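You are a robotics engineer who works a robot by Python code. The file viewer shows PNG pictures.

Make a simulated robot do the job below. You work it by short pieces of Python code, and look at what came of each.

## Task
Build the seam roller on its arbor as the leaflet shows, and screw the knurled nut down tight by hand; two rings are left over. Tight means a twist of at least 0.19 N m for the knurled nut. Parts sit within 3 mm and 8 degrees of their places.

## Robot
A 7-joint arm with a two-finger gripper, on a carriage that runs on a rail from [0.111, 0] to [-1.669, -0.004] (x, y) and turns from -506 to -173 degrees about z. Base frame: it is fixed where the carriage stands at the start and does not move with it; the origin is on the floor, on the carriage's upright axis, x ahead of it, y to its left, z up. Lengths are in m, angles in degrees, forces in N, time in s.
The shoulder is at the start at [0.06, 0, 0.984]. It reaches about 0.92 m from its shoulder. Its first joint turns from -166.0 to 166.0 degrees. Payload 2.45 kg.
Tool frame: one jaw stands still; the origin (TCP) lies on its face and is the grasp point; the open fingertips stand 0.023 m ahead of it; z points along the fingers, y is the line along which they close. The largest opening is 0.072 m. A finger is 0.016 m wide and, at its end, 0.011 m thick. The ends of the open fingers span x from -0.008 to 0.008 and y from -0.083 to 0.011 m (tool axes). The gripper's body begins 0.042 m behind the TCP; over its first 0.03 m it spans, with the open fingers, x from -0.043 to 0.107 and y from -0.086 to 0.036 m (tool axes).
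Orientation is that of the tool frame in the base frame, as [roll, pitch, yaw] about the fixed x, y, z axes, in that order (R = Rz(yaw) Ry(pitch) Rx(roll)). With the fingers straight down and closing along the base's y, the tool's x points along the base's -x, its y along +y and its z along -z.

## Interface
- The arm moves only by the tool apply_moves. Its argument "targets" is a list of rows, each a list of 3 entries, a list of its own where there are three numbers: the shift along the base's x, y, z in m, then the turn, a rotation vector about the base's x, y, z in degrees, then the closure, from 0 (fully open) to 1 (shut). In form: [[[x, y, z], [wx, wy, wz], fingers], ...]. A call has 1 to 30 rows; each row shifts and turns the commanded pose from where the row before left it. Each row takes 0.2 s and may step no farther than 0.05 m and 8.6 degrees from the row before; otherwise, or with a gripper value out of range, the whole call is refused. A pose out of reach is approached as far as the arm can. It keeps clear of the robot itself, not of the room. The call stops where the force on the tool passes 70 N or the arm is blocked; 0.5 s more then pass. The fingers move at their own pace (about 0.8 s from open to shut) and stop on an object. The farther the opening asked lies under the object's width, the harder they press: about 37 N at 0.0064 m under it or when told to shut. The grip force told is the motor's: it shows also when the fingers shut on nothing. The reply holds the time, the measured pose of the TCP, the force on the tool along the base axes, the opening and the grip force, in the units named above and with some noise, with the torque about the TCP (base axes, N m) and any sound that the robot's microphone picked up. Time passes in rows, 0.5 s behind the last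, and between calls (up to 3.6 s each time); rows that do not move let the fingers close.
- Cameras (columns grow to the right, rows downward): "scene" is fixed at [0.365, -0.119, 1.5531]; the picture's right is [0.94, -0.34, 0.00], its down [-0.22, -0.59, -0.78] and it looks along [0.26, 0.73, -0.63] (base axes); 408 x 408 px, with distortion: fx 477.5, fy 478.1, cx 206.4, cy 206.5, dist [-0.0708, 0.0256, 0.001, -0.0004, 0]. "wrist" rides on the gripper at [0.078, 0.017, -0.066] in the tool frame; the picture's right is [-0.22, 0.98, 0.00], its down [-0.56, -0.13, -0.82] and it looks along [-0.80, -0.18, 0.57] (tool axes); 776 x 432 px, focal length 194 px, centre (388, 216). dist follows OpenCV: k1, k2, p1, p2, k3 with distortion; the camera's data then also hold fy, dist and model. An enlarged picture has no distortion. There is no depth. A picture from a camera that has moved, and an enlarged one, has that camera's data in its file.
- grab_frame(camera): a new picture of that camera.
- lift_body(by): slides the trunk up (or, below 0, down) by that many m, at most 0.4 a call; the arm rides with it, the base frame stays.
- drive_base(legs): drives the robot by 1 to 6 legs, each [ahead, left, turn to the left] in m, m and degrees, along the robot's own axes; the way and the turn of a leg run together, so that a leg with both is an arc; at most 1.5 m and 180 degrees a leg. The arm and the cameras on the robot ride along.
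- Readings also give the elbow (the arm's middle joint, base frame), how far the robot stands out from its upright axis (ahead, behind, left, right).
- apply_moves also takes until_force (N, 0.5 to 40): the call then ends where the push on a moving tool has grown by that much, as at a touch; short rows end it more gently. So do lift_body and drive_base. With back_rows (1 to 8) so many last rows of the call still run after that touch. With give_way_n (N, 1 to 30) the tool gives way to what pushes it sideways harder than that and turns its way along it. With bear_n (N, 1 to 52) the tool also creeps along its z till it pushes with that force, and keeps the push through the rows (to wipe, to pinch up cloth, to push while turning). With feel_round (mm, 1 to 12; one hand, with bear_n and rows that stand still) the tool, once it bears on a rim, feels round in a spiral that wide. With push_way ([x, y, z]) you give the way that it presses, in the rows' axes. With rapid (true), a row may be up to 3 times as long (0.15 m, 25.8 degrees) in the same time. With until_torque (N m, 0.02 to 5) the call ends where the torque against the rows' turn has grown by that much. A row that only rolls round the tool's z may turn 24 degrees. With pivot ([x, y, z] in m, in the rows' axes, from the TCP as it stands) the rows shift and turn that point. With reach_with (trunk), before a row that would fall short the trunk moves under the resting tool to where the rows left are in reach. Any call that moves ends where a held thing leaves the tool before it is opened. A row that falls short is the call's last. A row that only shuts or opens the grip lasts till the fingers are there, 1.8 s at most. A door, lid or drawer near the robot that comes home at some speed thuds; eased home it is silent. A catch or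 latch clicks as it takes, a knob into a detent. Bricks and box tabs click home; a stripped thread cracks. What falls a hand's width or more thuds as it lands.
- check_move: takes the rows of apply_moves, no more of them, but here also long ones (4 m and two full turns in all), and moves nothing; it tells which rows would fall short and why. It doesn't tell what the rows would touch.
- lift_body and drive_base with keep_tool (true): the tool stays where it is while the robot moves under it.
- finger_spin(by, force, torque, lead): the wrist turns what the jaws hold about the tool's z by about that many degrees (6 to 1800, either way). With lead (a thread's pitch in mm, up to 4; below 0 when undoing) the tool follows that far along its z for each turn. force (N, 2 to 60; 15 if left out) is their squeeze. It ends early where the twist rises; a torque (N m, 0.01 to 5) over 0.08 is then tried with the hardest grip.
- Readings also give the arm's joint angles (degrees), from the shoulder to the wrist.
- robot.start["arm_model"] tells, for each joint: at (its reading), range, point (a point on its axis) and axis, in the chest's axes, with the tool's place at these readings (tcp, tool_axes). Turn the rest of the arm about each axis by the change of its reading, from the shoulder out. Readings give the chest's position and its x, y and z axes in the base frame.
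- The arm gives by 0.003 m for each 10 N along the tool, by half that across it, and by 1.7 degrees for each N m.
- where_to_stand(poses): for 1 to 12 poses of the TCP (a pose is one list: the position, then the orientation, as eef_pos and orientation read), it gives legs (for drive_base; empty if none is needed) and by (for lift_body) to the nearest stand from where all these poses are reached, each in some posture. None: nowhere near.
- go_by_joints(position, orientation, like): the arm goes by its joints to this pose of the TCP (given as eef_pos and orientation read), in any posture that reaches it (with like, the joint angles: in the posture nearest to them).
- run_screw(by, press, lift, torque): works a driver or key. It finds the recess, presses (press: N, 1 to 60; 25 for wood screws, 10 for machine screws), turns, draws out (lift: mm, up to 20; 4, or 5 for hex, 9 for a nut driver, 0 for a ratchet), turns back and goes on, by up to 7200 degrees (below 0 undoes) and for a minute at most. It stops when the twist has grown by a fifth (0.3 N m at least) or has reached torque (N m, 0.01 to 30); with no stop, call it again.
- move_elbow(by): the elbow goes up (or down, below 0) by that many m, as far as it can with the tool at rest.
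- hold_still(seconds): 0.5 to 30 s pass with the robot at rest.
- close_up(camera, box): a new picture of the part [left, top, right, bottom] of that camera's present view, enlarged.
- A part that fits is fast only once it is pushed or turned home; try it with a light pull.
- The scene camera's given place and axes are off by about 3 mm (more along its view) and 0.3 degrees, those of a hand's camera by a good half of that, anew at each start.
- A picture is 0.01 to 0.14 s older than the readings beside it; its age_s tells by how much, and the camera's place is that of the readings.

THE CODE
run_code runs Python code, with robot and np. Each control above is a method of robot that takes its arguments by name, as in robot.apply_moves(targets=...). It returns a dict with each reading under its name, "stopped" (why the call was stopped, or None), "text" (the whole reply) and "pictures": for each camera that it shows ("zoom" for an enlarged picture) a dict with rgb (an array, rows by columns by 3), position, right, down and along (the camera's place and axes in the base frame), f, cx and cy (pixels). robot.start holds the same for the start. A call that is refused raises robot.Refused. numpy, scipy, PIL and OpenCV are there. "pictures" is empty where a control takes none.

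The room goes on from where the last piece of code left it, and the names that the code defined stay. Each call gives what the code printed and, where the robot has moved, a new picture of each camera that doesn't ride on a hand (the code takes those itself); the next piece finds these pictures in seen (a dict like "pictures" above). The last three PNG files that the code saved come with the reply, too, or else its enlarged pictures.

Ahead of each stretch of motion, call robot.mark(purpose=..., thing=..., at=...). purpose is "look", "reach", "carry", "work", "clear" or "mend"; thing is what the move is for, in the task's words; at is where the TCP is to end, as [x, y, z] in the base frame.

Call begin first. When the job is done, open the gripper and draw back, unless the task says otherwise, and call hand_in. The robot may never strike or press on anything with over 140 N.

Request:
begin()

```text
The code runs in /workdir/runs/start0.
time_s: 0.0
eef_pos: [0.3965, 0.1808, 1.1316]
orientation: [-180.0, 0.0, 180.0]
force: [-0.3, -0.6, -0.1]
moment: [0.02, 0.0, -0.03]
opening: 0.0722
finger_force: 0.1
joint angles: [-6.2, 3.8, 23.4, 106.3, -25.5, 83.2, 6.1]
elbow: [0.1197, 0.023, 1.3859]
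trunk travel left (down, up): [-0.467, 0.123]
robot x, y, heading: [0.002, -0.0009, -0.2]
stands out: [0.443, 1.879, 0.267, 0.218]
chest position: [-0.0009, 0.0004, 0.983]
chest axes: [[1.0, 0.0, 0.0], [0.0, 1.0, 0.0], [0.0, 0.0, 1.0]]
at 0 s; pictures: scene
```

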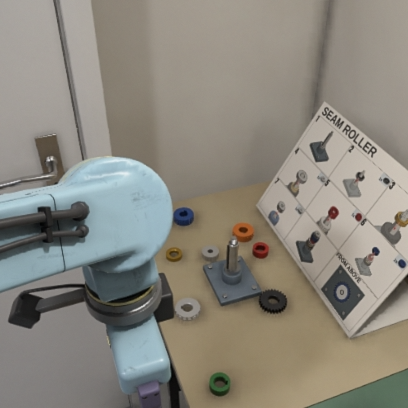

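```python
from PIL import Image
print(robot.start.keys())
print(robot.start['arm_model'])
def save(p,name,scale=1):
    im=Image.fromarray(p['rgb'])
    if scale!=1: im=im.resize((int(im.width*scale),int(im.height*scale)),Image.LANCZOS)
    im.save(name)
r=robot.close_up(camera='scene',box=[250,95,408,345])
print(r['pictures'].keys()); z=r['pictures']['zoom']; print({k:v for k,v in z.items() if k!='rgb'}, z['rgb'].shape)
save(z,'a.png')
r=robot.close_up(camera='scene',box=[155,190,305,340]);z2=r['pictures']['zoom'];save(z2,'b.png')
r=robot.grab_frame(camera='wrist');w=r['pictures']['wrist'];save(w,'c.png');print({k:v for k,v in w.items() if k!='rgb'})
```

```text
dict_keys(['stopped', 'text', 'time_s', 'eef_pos', 'orientation', 'force', 'moment', 'opening', 'finger_force', 'joint angles', 'elbow', 'trunk travel left (down, up)', 'robot x, y, heading', 'stands out', 'chest position', 'chest axes', 'pictures', 'arm_model'])
{'at': [-6.15, 3.83, 23.4, 106.32, -25.53, 83.17, 6.11], 'range': [[-164.0, 164.0], [-84.0, 118.0], [-147.0, 147.0], [2.0, 147.0], [-164.0, 164.0], [-164.0, 164.0], [-172.0, 172.0]], 'point': [[0.06, 0.0, -0.1684], [0.06, 0.0, 0.0], [0.0681, 0.0009, 0.1215], [0.1201, 0.0218, 0.4026], [0.2164, 0.0762, 0.4034], [0.3958, 0.1801, 0.3287], [0.3958, 0.1801, 0.2587]], 'axis': [[0.0, 0.0, -1.0], [-0.1072, 0.9942, 0.0], [0.0663, 0.0072, 0.9978], [-0.4924, 0.87, 0.0265], [0.8142, 0.4711, -0.3392], [-0.0923, 0.8612, -0.4999], [0.0, 0.0004, -1.0]], 'slides': [False, False, False, False, False, False, False], 'tcp': [0.3958, 0.1801, 0.1471], 'tool_axes': [[-1.0, -0.0001, 0.0], [-0.0001, 1.0, 0.0004], [0.0, 0.0004, -1.0]]}
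dict_keys(['zoom'])
{'position': array([ 0.365 , -0.119 ,  1.5531]), 'right': array([ 0.9399, -0.3415,  0.    ]), 'down': array([-0.2158, -0.594 , -0.775 ]), 'along': array([ 0.2646,  0.7284, -0.632 ]), 'f': 767.2, 'cx': 66.4, 'cy': 182.0, 'age_s': 0.102} (408, 408, 3)
{'position': array([0.3167, 0.1972, 1.1978]), 'right': array([0.2167, 0.9763, 0.0011]), 'down': array([ 0.5586, -0.1249,  0.82  ]), 'along': array([ 0.8007, -0.1771, -0.5723]), 'f': 193.5, 'cx': 388.0, 'cy': 216.0, 'age_s': 0.103}
at 0 s; pictures: a.png, b.png, c.png
```

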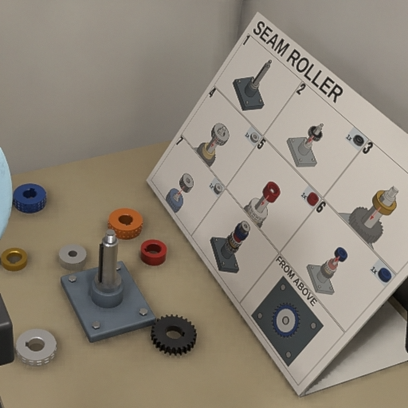

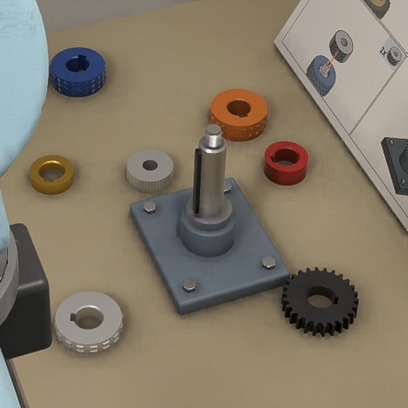

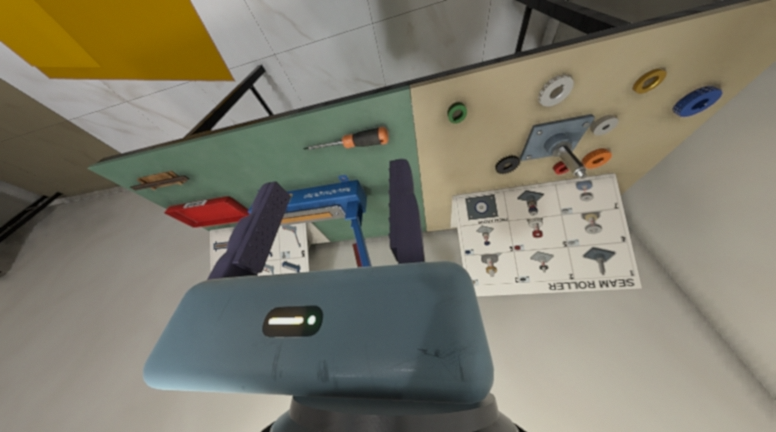

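```python
def zoom(cam,box):
    return robot.close_up(camera=cam,box=box)['pictures']['zoom']
def montage(ims,cols,name,scale=1):
    h=max(i.shape[0] for i in ims); w=max(i.shape[1] for i in ims)
    rows=(len(ims)+cols-1)//cols
    M=np.zeros((rows*h,cols*w,3),np.uint8)
    for k,i in enumerate(ims):
        M[(k//cols)*h:(k//cols)*h+i.shape[0],(k%cols)*w:(k%cols)*w+i.shape[1]]=i
    im=Image.fromarray(M)
    if scale!=1: im=im.resize((int(im.width*scale),int(im.height*scale)),Image.LANCZOS)
    im.save(name)
cs=[(322,147),(355,182),(380,222),(300,182),(330,218),(372,260),(280,213),(310,247),(343,290)]
ims=[zoom('scene',[min(x-30,348),y-30,min(x-30,348)+60,y+30])['rgb'] for x,y in cs]
montage(ims,3,'a.png')
z=zoom('wrist',[440,165,650,305]); Image.fromarray(z['rgb'][::-1,::-1]).resize((1552,864),Image.LANCZOS).save('b.png');print(z['rgb'].shape)
```

```text
(432, 776, 3)
at 0 s; pictures: a.png, b.png
```

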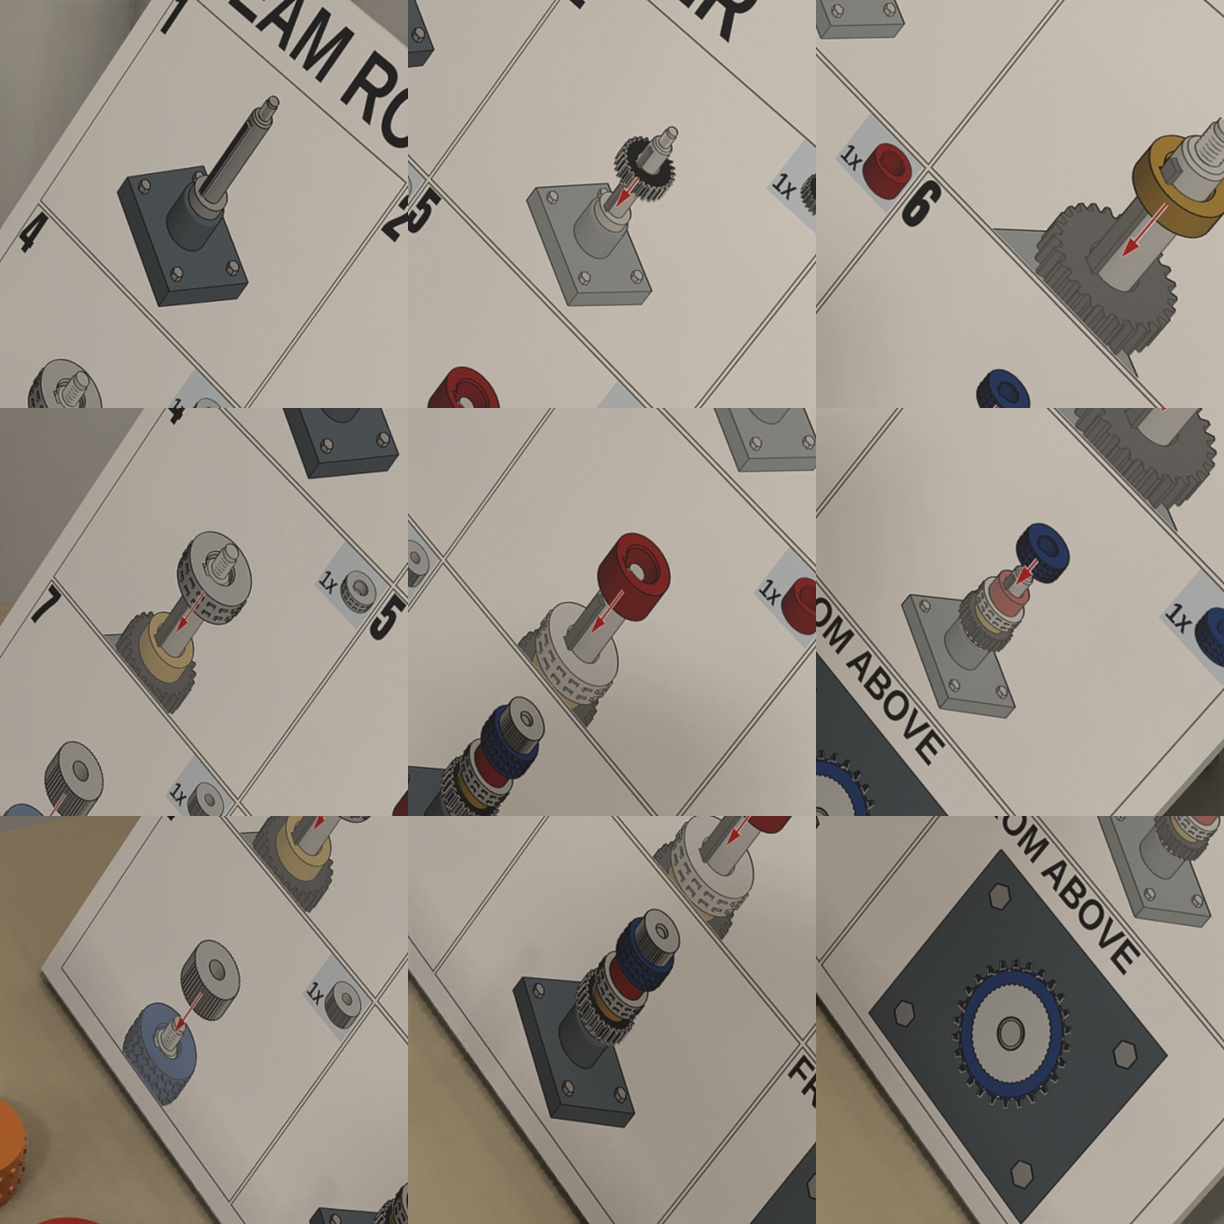

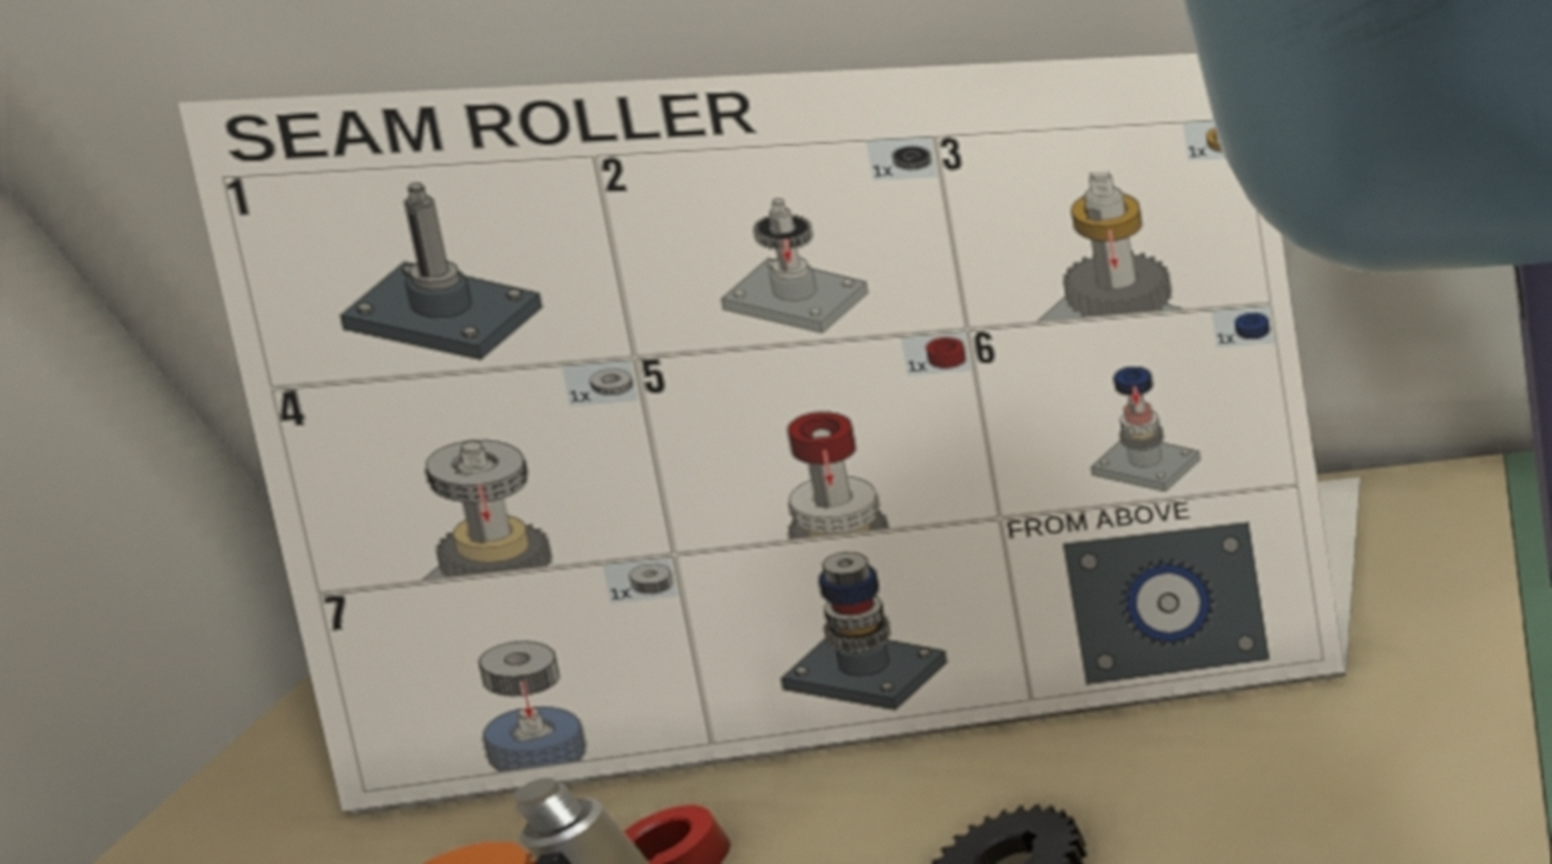

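```python
S={'gear':(273,301),'yellow':(174,254),'white':(187.5,309),'red':(260.5,250),'blue':(183.5,216),'nut':(210,253),'orange':(243,232),'green':(220,383),'top':(233,250)}
ZS={k:zoom('scene',[x-20,y-20,x+20,y+20]) for k,(x,y) in S.items()}
montage([z['rgb'] for z in ZS.values()],3,'a.png')
Wc={'gear':(507,164),'yellow':(650,80),'white':(556,91),'red':(561,167),'blue':(698,101),'nut':(605,125),'orange':(597,158),'green':(457,112),'top':(570,160)}
ZW={k:zoom('wrist',[x-45,y-25,x+45,y+25]) for k,(x,y) in Wc.items()}
montage([z['rgb'] for z in ZW.values()],3,'b.png')
for k in S: print(k,[ZS[k][q] for q in('f','cx','cy')],[ZW[k][q] for q in('f','cx','cy')])
```

```text
gear [4817.6, -471.0, -752.4] [1668.5, -638.0, 664.4]
yellow [4857.5, 533.7, -279.2] [1668.5, -1871.0, 1388.6]
white [4837.5, 396.1, -836.3] [1668.5, -1060.5, 1293.8]
red [4847.5, -346.6, -238.2] [1668.5, -1103.6, 638.5]
blue [4867.6, 437.5, 107.0] [1668.5, -2284.9, 1207.6]
nut [4857.5, 167.2, -269.1] [1668.5, -1483.0, 1000.6]
orange [4857.5, -169.0, -55.4] [1668.5, -1414.0, 716.1]
green [4749.4, 66.4, -1564.4] [1668.5, -206.9, 1112.7]
top [4857.5, -66.8, -238.8] [1668.5, -1181.2, 698.8]
at 0 s; pictures: a.png
```

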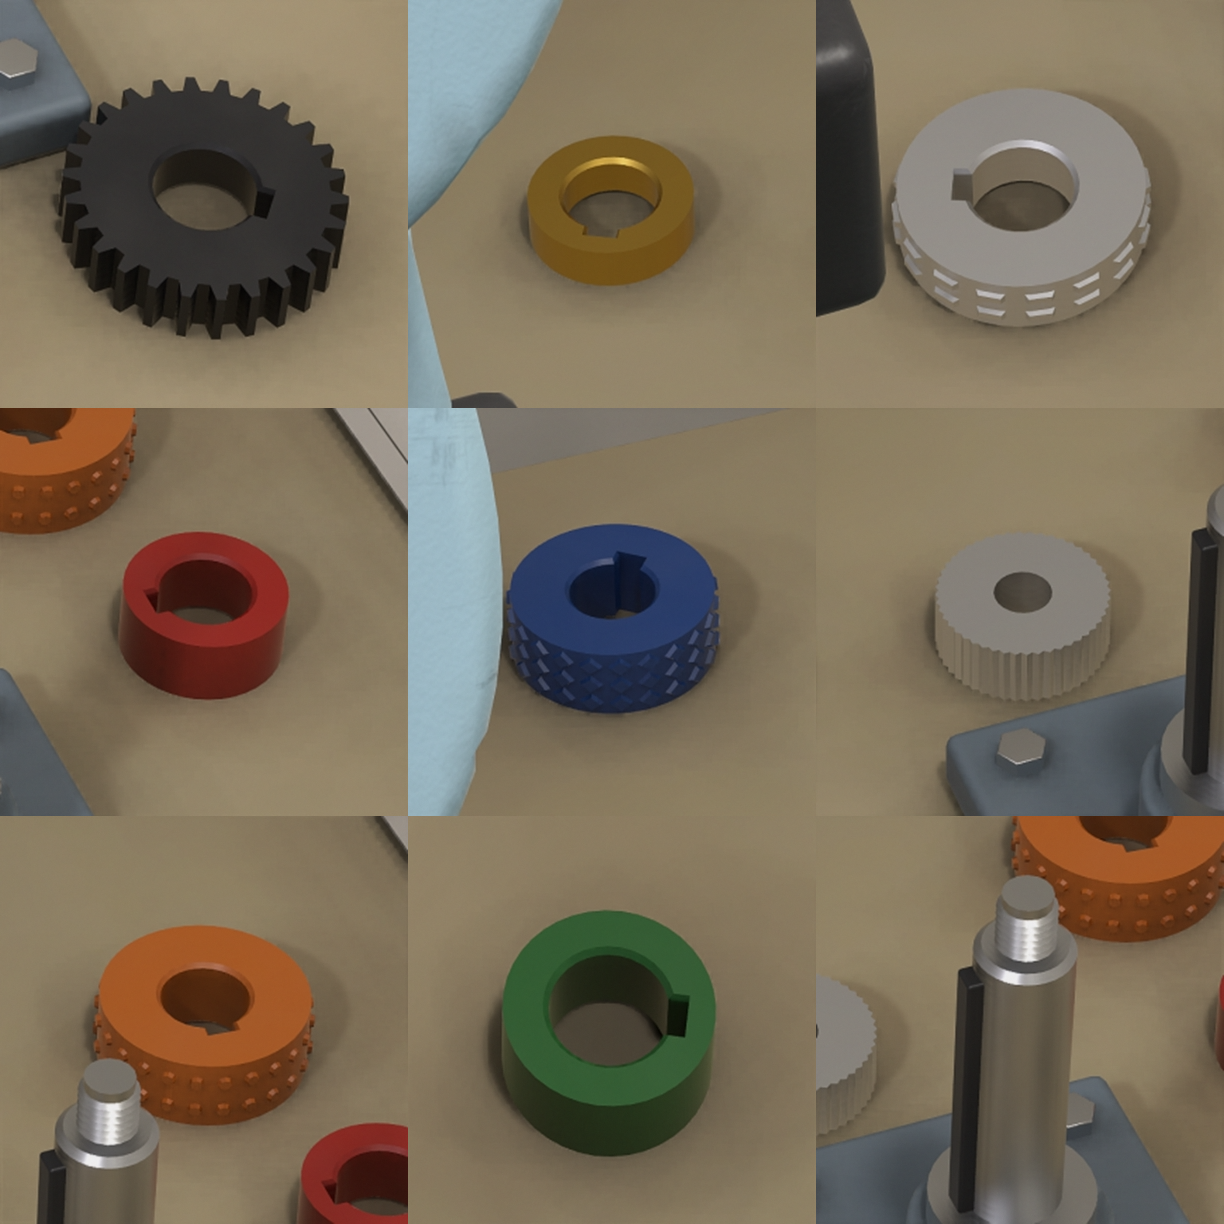

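View /workdir/runs/start0/b.png

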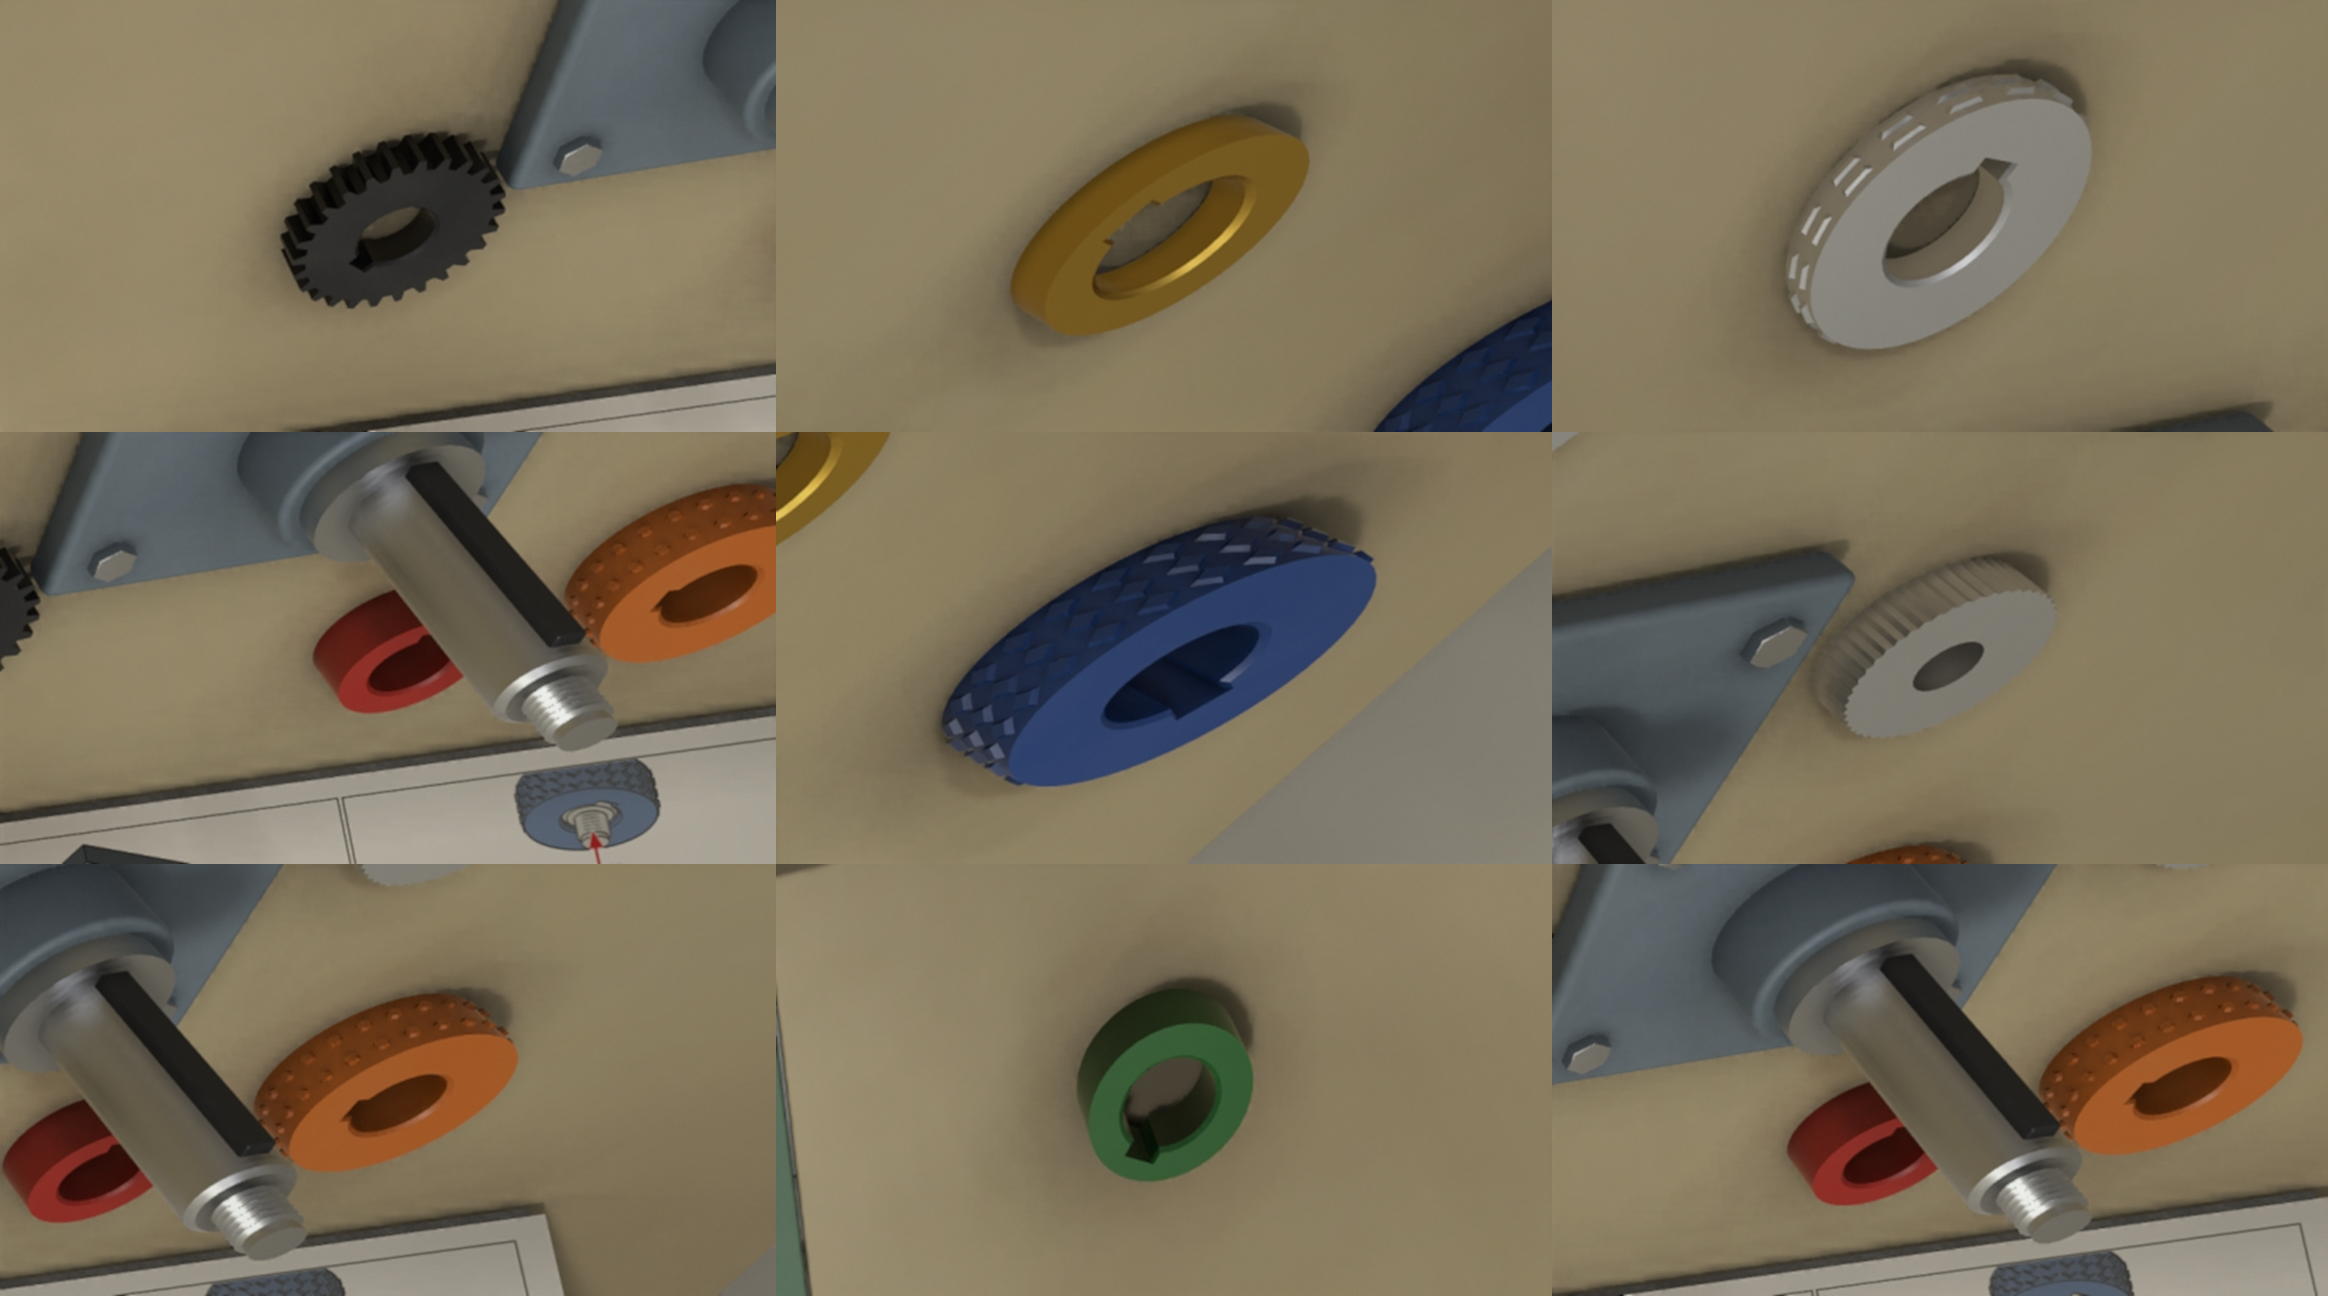

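```python
from scipy.spatial.transform import Rotation as Rot
from scipy.optimize import least_squares
import cv2
np.set_printoptions(precision=4,suppress=True,linewidth=150)
def ray(p,u,v):
    d=np.array(p['along'])+np.array(p['right'])*(u-p['cx'])/p['f']+np.array(p['down'])*(v-p['cy'])/p['f']
    return np.array(p['position']),d/np.linalg.norm(d)
def proj(p,X):
    X=np.asarray(X)-p['position']
    z=X@p['along']
    return np.stack([p['cx']+p['f']*(X@p['right'])/z,p['cy']+p['f']*(X@p['down'])/z],-1)
def atz(p,u,v,z):
    o,d=ray(p,u,v); return o+d*(z-o[2])/d[2]
def tri(rs):
    A=np.zeros((3,3));b=np.zeros(3)
    for o,d in rs:
        M=np.eye(3)-np.outer(d,d);A+=M;b+=M@o
    X=np.linalg.solve(A,b)
    return X,[np.linalg.norm(np.cross(X-o,d)) for o,d in rs]
ps={'gear':(206,187),'yellow':(611-408,194),'white':(1022-816,186),'red':(205,590-408),'blue':(614-408,589-408),'nut':(1023-816,592-408),'orange':(205,996-816),'green':(609-408,1007-816),'top':(1028-816,894-816)}
pw={'gear':(398,235),'yellow':(1175-776,237),'white':(1948-1552,224),'red':(412,661-432),'blue':(1187-776,674-432),'nut':(1948-1552,666-432),'orange':(401,1103-864),'green':(1170-776,1102-864),'top':(2062-1552,1223-864)}
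for k in ps:
    X,e=tri([ray(ZS[k],*ps[k]),ray(ZW[k],*pw[k])]);print(k,X,np.array(e)*1000)
```

```text
gear [0.7016 0.4188 0.8139] [4.0769 4.0769]
yellow [0.5502 0.6009 0.823 ] [2.9279 2.9279]
white [0.5348 0.4561 0.8158] [3.3616 3.3616]
red [0.7365 0.5557 0.8188] [3.4103 3.4103]
blue [0.6079 0.7116 0.8296] [2.8236 2.8236]
nut [0.6266 0.5796 0.8235] [3.1652 3.1652]
orange [0.7207 0.6182 0.8248] [3.4964 3.4964]
green [0.5377 0.2861 0.8143] [3.8287 3.8287]
top [0.6433 0.4965 0.9303] [2.9366 2.9366]
at 0 s; pictures: none, as the robot has not moved
```

```python
from PIL import ImageDraw
def rect(p,cx,cy,z,half,n=600):
    # top view: image right=+x, up=+y
    g=(np.arange(n)-(n-1)/2)*(2*half/n)
    X,Y=np.meshgrid(cx+g,cy-g)
    uv=proj(p,np.stack([X,Y,np.full_like(X,z)],-1)).astype(np.float32)
    return cv2.remap(p['rgb'],uv[...,0],uv[...,1],cv2.INTER_CUBIC)
big=zoom('scene',[140,150,398,408])
im=Image.fromarray(rect(big,0.68,0.52,0.805,0.3,900));d=ImageDraw.Draw(im)
for v in np.arange(0.4,0.98,0.05): d.line([(450+(v-.68)*1500,0),(450+(v-.68)*1500,900)],fill=(255,255,255));d.text((452+(v-.68)*1500,2),'%.2f'%v)
for v in np.arange(0.25,0.82,0.05): d.line([(0,450-(v-.52)*1500),(900,450-(v-.52)*1500)],fill=(255,255,255));d.text((2,452-(v-.52)*1500),'%.2f'%v)
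im.save('a.png')
g=zoom('scene',[0,208,200,408]);save(g,'b.png',2)
f1=zoom('wrist',[200,140,460,285]);save(f1,'c.png',2)
```

```text
at 0 s; pictures: a.png, b.png, c.png
```

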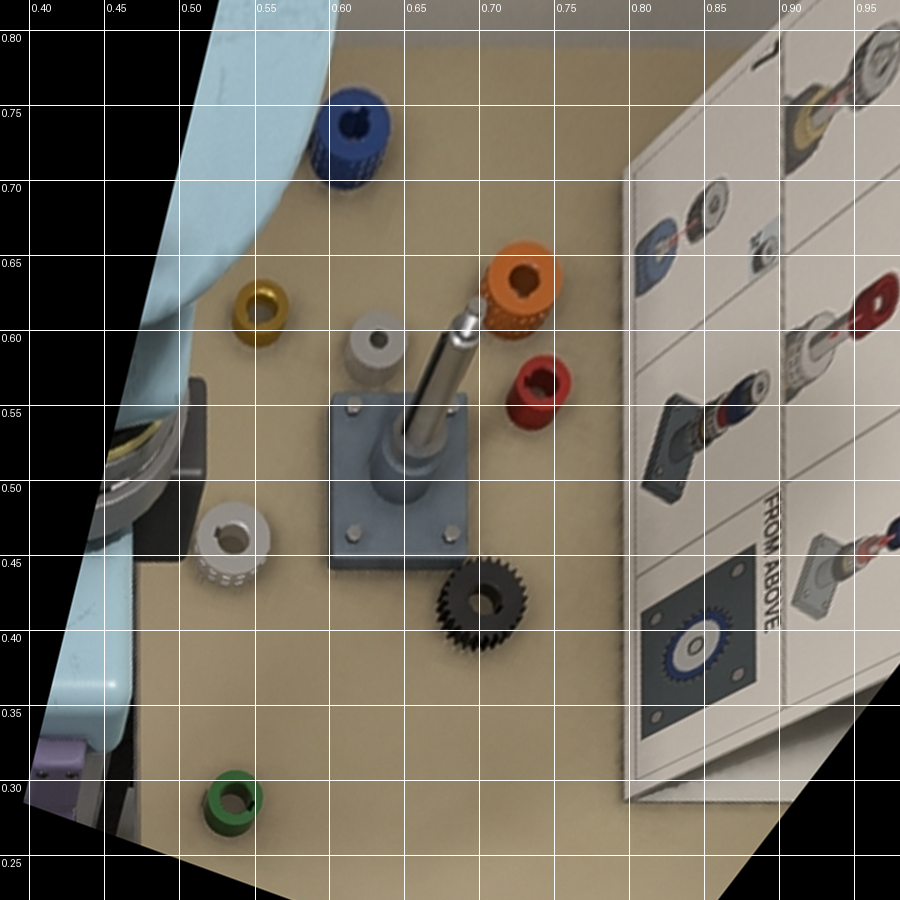

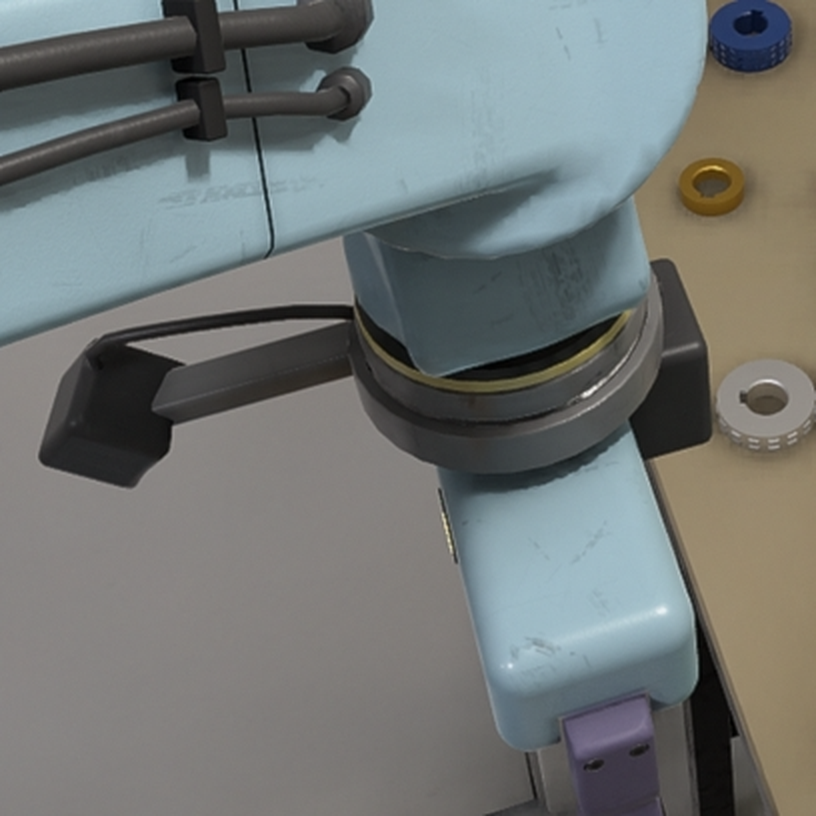

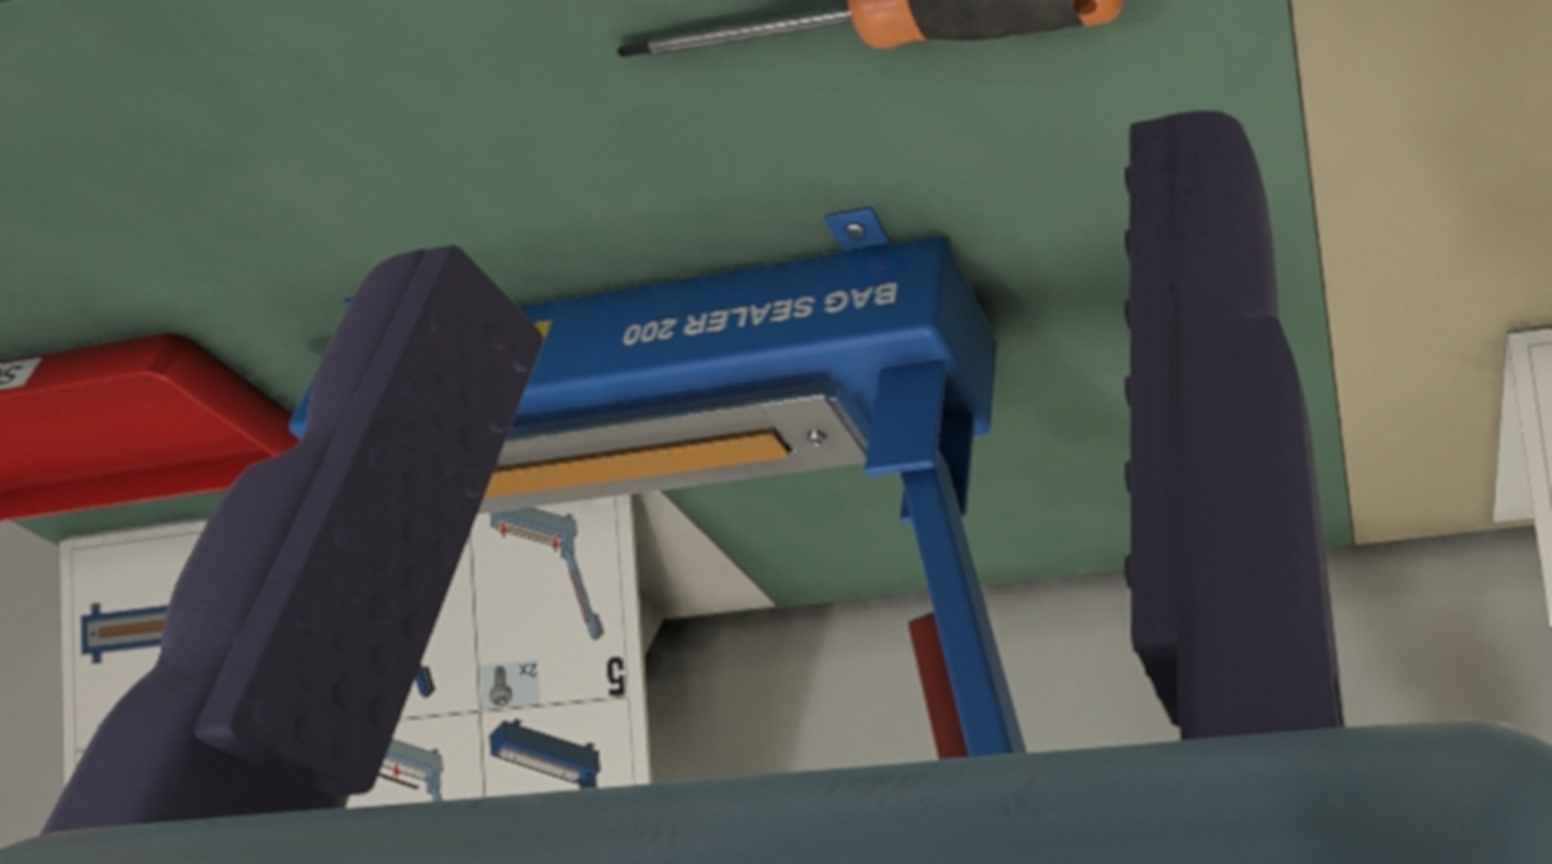

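```python
def zoomavg(cam,box,n=3):
    zs=[zoom(cam,box) for _ in range(n)]
    z=dict(zs[0]); z['rgb']=np.mean([q['rgb'] for q in zs],0).round().astype(np.uint8)
    for k in('position','right','down','along'): z[k]=np.mean([q[k] for q in zs],0)
    return z
ZS={k:zoomavg('scene',[x-20,y-20,x+20,y+20]) for k,(x,y) in S.items()}
ZS['base']=zoomavg('scene',[200,235,264,308])
H={'gear':.012,'yellow':.010,'white':.012,'red':.016,'blue':.018,'nut':.014,'orange':.016,'green':.014}
ZT=0.805
def gam(a,g=0.6): return (255*(a/255.)**g).astype(np.uint8)
ims=[];C0={}
for k in ['gear','yellow','white','red','blue','nut']:
    c=atz(ZS[k],*ps[k],ZT+H[k]);C0[k]=c;print(k,c)
    ims.append(gam(rect(ZS[k],*c,0.02,500),0.45 if k=='gear' else .7))
montage(ims,3,'a.png')
save(ZS['base'],'b.png',3)
save(ZS['top'],'c.png',3)
```

```text
gear [0.6983 0.4117 0.817 ]
yellow [0.5524 0.6048 0.815 ]
white [0.5334 0.4511 0.817 ]
red [0.7345 0.5491 0.821 ]
blue [0.6107 0.7152 0.823 ]
nut [0.6278 0.5796 0.819 ]
at 0 s; pictures: a.png, b.png, c.png
```

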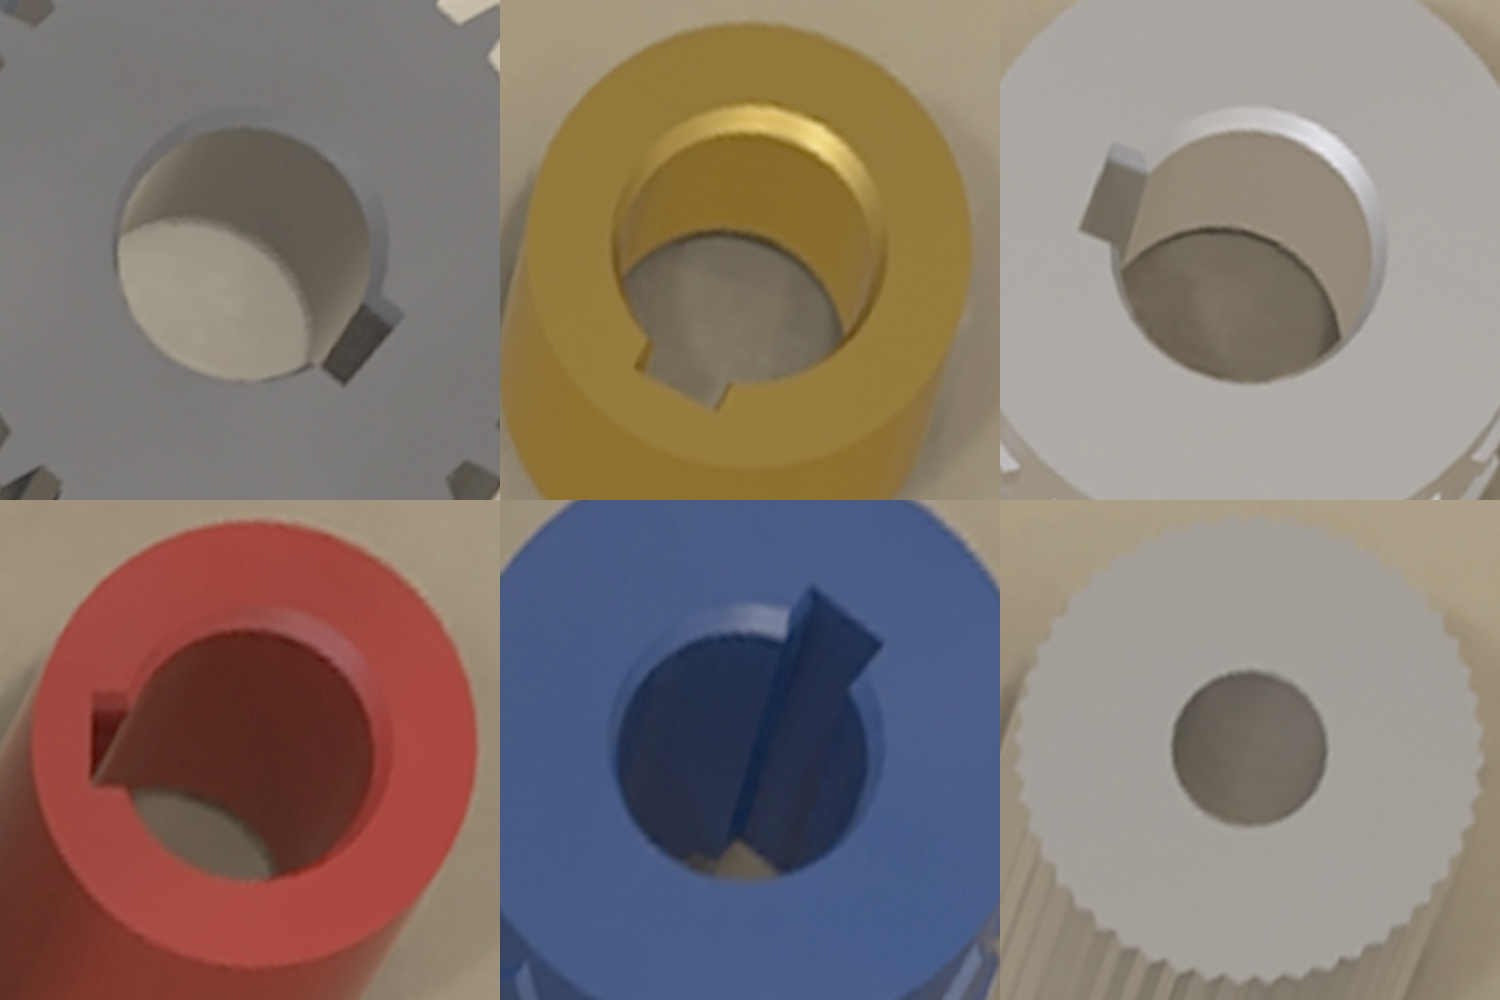

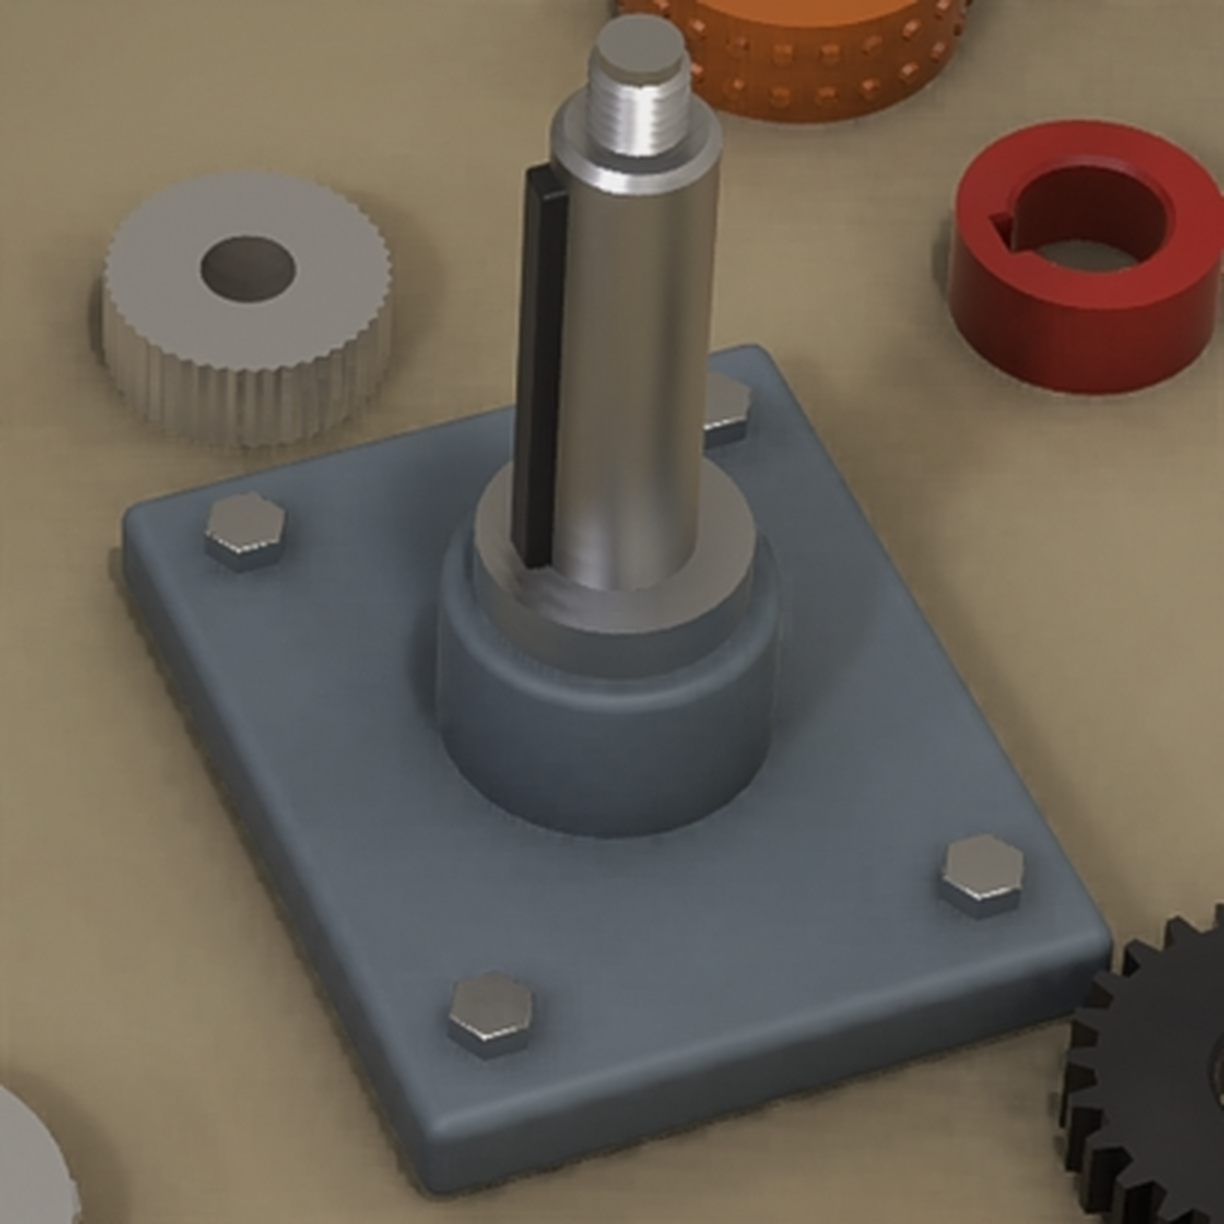

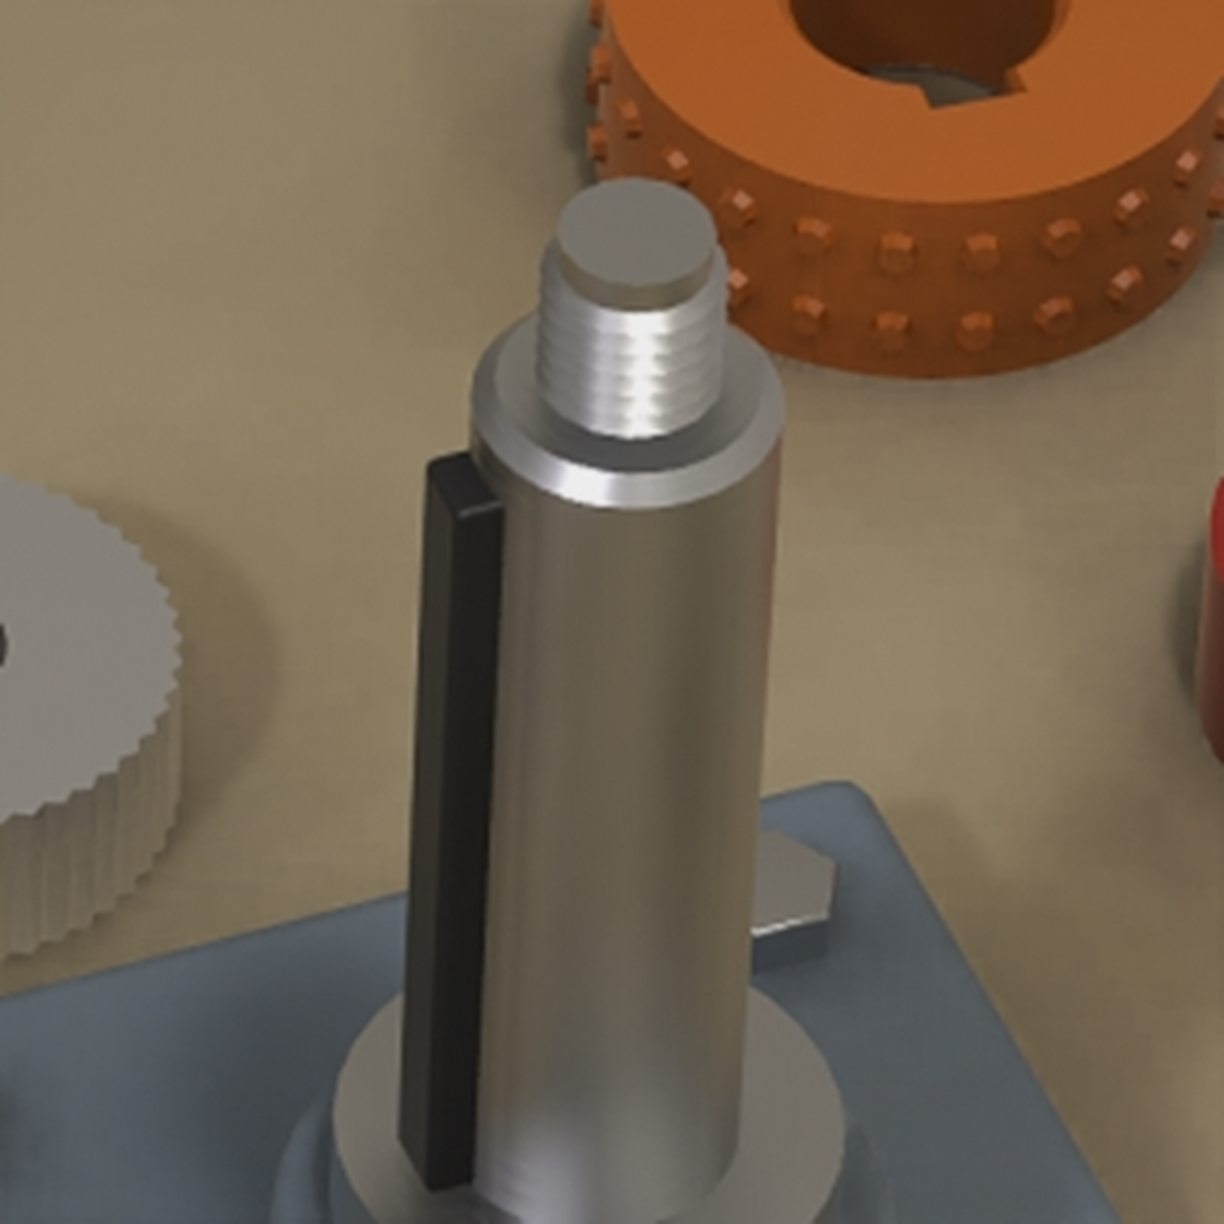

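```python
p=ZS['base']
def px(u,v,s=3): return ((u+.5)/s-.5,(v+.5)/s-.5)
# plate corner bolts and axis
for u,v in [(245,518),(490,1005),(985,865)]: print('bolt',atz(p,*px(u,v),0.820))
A0=(atz(p,*px(245,518),.820)+atz(p,*px(985,865),.820))/2;print(A0)
def onaxis(p,u,v,A):
    o,d=ray(p,u,v);t=((A[:2]-o[:2])@d[:2])/(d[:2]@d[:2]);return o+t*d
for n,(u,v) in dict(collar=(615,535),shoulder=(637,128),top=(641,42)).items(): print(n,onaxis(p,*px(u,v),A0))
c=onaxis(p,*px(615,535),A0)
k1=atz(p,*px(511,539),c[2])-c;k2=atz(p,*px(528,569),c[2])-c;print(k1,k2,np.degrees(np.arctan2(*(k1+k2)[1::-1])))
R0=np.diag([-1.,1,-1])
def Rt(psi,tilt=0):
    # tilt>0: fingers lean toward tool -x (away from camera side), so camera side goes down
    return Rot.from_euler('z',psi,degrees=True).as_matrix()@R0@Rot.from_euler('y',-tilt,degrees=True).as_matrix()
def eul(R): return Rot.from_matrix(R).as_euler('xyz',degrees=True)
print(Rt(0,30))
for k,c in list(C0.items())+[('arb',np.array([.643,.497,.95]))]:
    r=robot.where_to_stand(poses=[[c[0],c[1],c[2]+0.015,*eul(Rt(40))]]);print(k,r['text'])
```

```text
bolt [0.6116 0.5369 0.82  ]
bolt [0.6114 0.4528 0.82  ]
bolt [0.6755 0.4526 0.82  ]
[0.6435 0.4948 0.82  ]
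collar [0.6436 0.4947 0.8471]
shoulder [0.6438 0.4947 0.9149]
top [0.6438 0.4947 0.9285]
[-0.0121  0.0037  0.    ] [-0.012  -0.0016 -0.    ] 175.08552291915342
[[-0.866  0.     0.5  ]
 [ 0.     1.     0.   ]
 [-0.5    0.    -0.866]]
gear legs: [[0.1084, 0.0003, 0.0]]
by: 0.0
yellow legs: [[0.1084, 0.0003, 0.0], [0.0, 0.0, 30.0]]
by: 0.0
white legs: [[0.1084, 0.0003, 0.0]]
by: 0.0
red legs: None
by: None
blue legs: None
by: None
nut legs: None
by: None
arb legs: [[0.1084, 0.0003, 0.0]]
by: 0.1
at 0 s; pictures: scene
```

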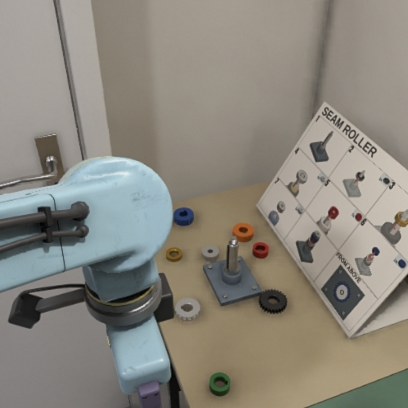

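```python
AM=robot.start['arm_model']
def fk(q,allpts=False):
    T=np.eye(4);pts=[]
    for i in range(7):
        a=np.array(AM['axis'][i]);a=a/np.linalg.norm(a);pt=np.array(AM['point'][i])
        pts.append(T[:3,:3]@pt+T[:3,3])
        R=Rot.from_rotvec(a*np.radians(q[i]-AM['at'][i])).as_matrix()
        E=np.eye(4);E[:3,:3]=R;E[:3,3]=pt-R@pt;T=T@E
    P=T[:3,:3]@np.array(AM['tcp'])+T[:3,3];R=T[:3,:3]@np.array(AM['tool_axes']).T
    return (P,R,np.array(pts)) if allpts else (P,R)
for e in (2,10,20,30,40):
    P,R,pts=fk([0,0,0,e,0,0,0],True);print(e,np.linalg.norm(pts[5]-pts[1]),np.linalg.norm(P-pts[5]))
for k,az in [('nut',48),('red',42),('blue',55)]:
    c=C0[k]
    for t in (5,10,15,20,25,30,35,40,45):
        R=Rt(az,t);r=robot.where_to_stand(poses=[[*(c-R@[0,-.018,0.017]-[0,0,.007]),*eul(R)]]);print(k,t,r['text'].replace('\n',' '))
```

```text
2 0.7312066657952067 0.1815999999609014
10 0.7339126784884388 0.18159999996090154
20 0.7323288967621697 0.18159999996090148
30 0.7252407084244284 0.18159999996090148
40 0.7127041141047389 0.1815999999609013
nut 5 legs: None by: None
nut 10 legs: [[0.1084, 0.0003, 0.0], [0.0, 0.0, 15.0]] by: 0.0
nut 15 legs: [[0.1084, 0.0003, 0.0]] by: 0.0
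nut 20 legs: [[0.1084, 0.0003, 0.0]] by: 0.0
nut 25 legs: [[0.1084, 0.0003, 0.0]] by: 0.0
nut 30 legs: [[0.1084, 0.0003, 0.0]] by: 0.0
nut 35 legs: [[0.1084, 0.0003, 0.0]] by: 0.0
nut 40 legs: [[0.1084, 0.0003, 0.0]] by: 0.0
nut 45 legs: [[0.1084, 0.0003, 0.0]] by: 0.0
red 5 legs: None by: None
red 10 legs: None by: None
red 15 legs: None by: None
red 20 legs: None by: None
red 25 legs: [[0.1084, 0.0003, 0.0], [0.0, 0.0, 15.0]] by: 0.0
red 30 legs: [[0.1084, 0.0003, 0.0]] by: 0.0
red 35 legs: [[0.1084, 0.0003, 0.0]] by: 0.0
red 40 legs: [[0.1084, 0.0003, 0.0]] by: 0.0
red 45 legs: [[0.1084, 0.0003, 0.0]] by: 0.0
blue 5 legs: None by: None
blue 10 legs: None by: None
blue 15 legs: None by: None
blue 20 legs: None by: None
blue 25 legs: None by: None
blue 30 legs: None by: None
blue 35 legs: None by: None
blue 40 legs: [[0.1084, 0.0003, 0.0], [0.0, 0.0, 30.0]] by: 0.0
blue 45 legs: [[0.1084, 0.0003, 0.0], [0.0, 0.0, 15.0]] by: 0.0
at 0 s; pictures: scene
```

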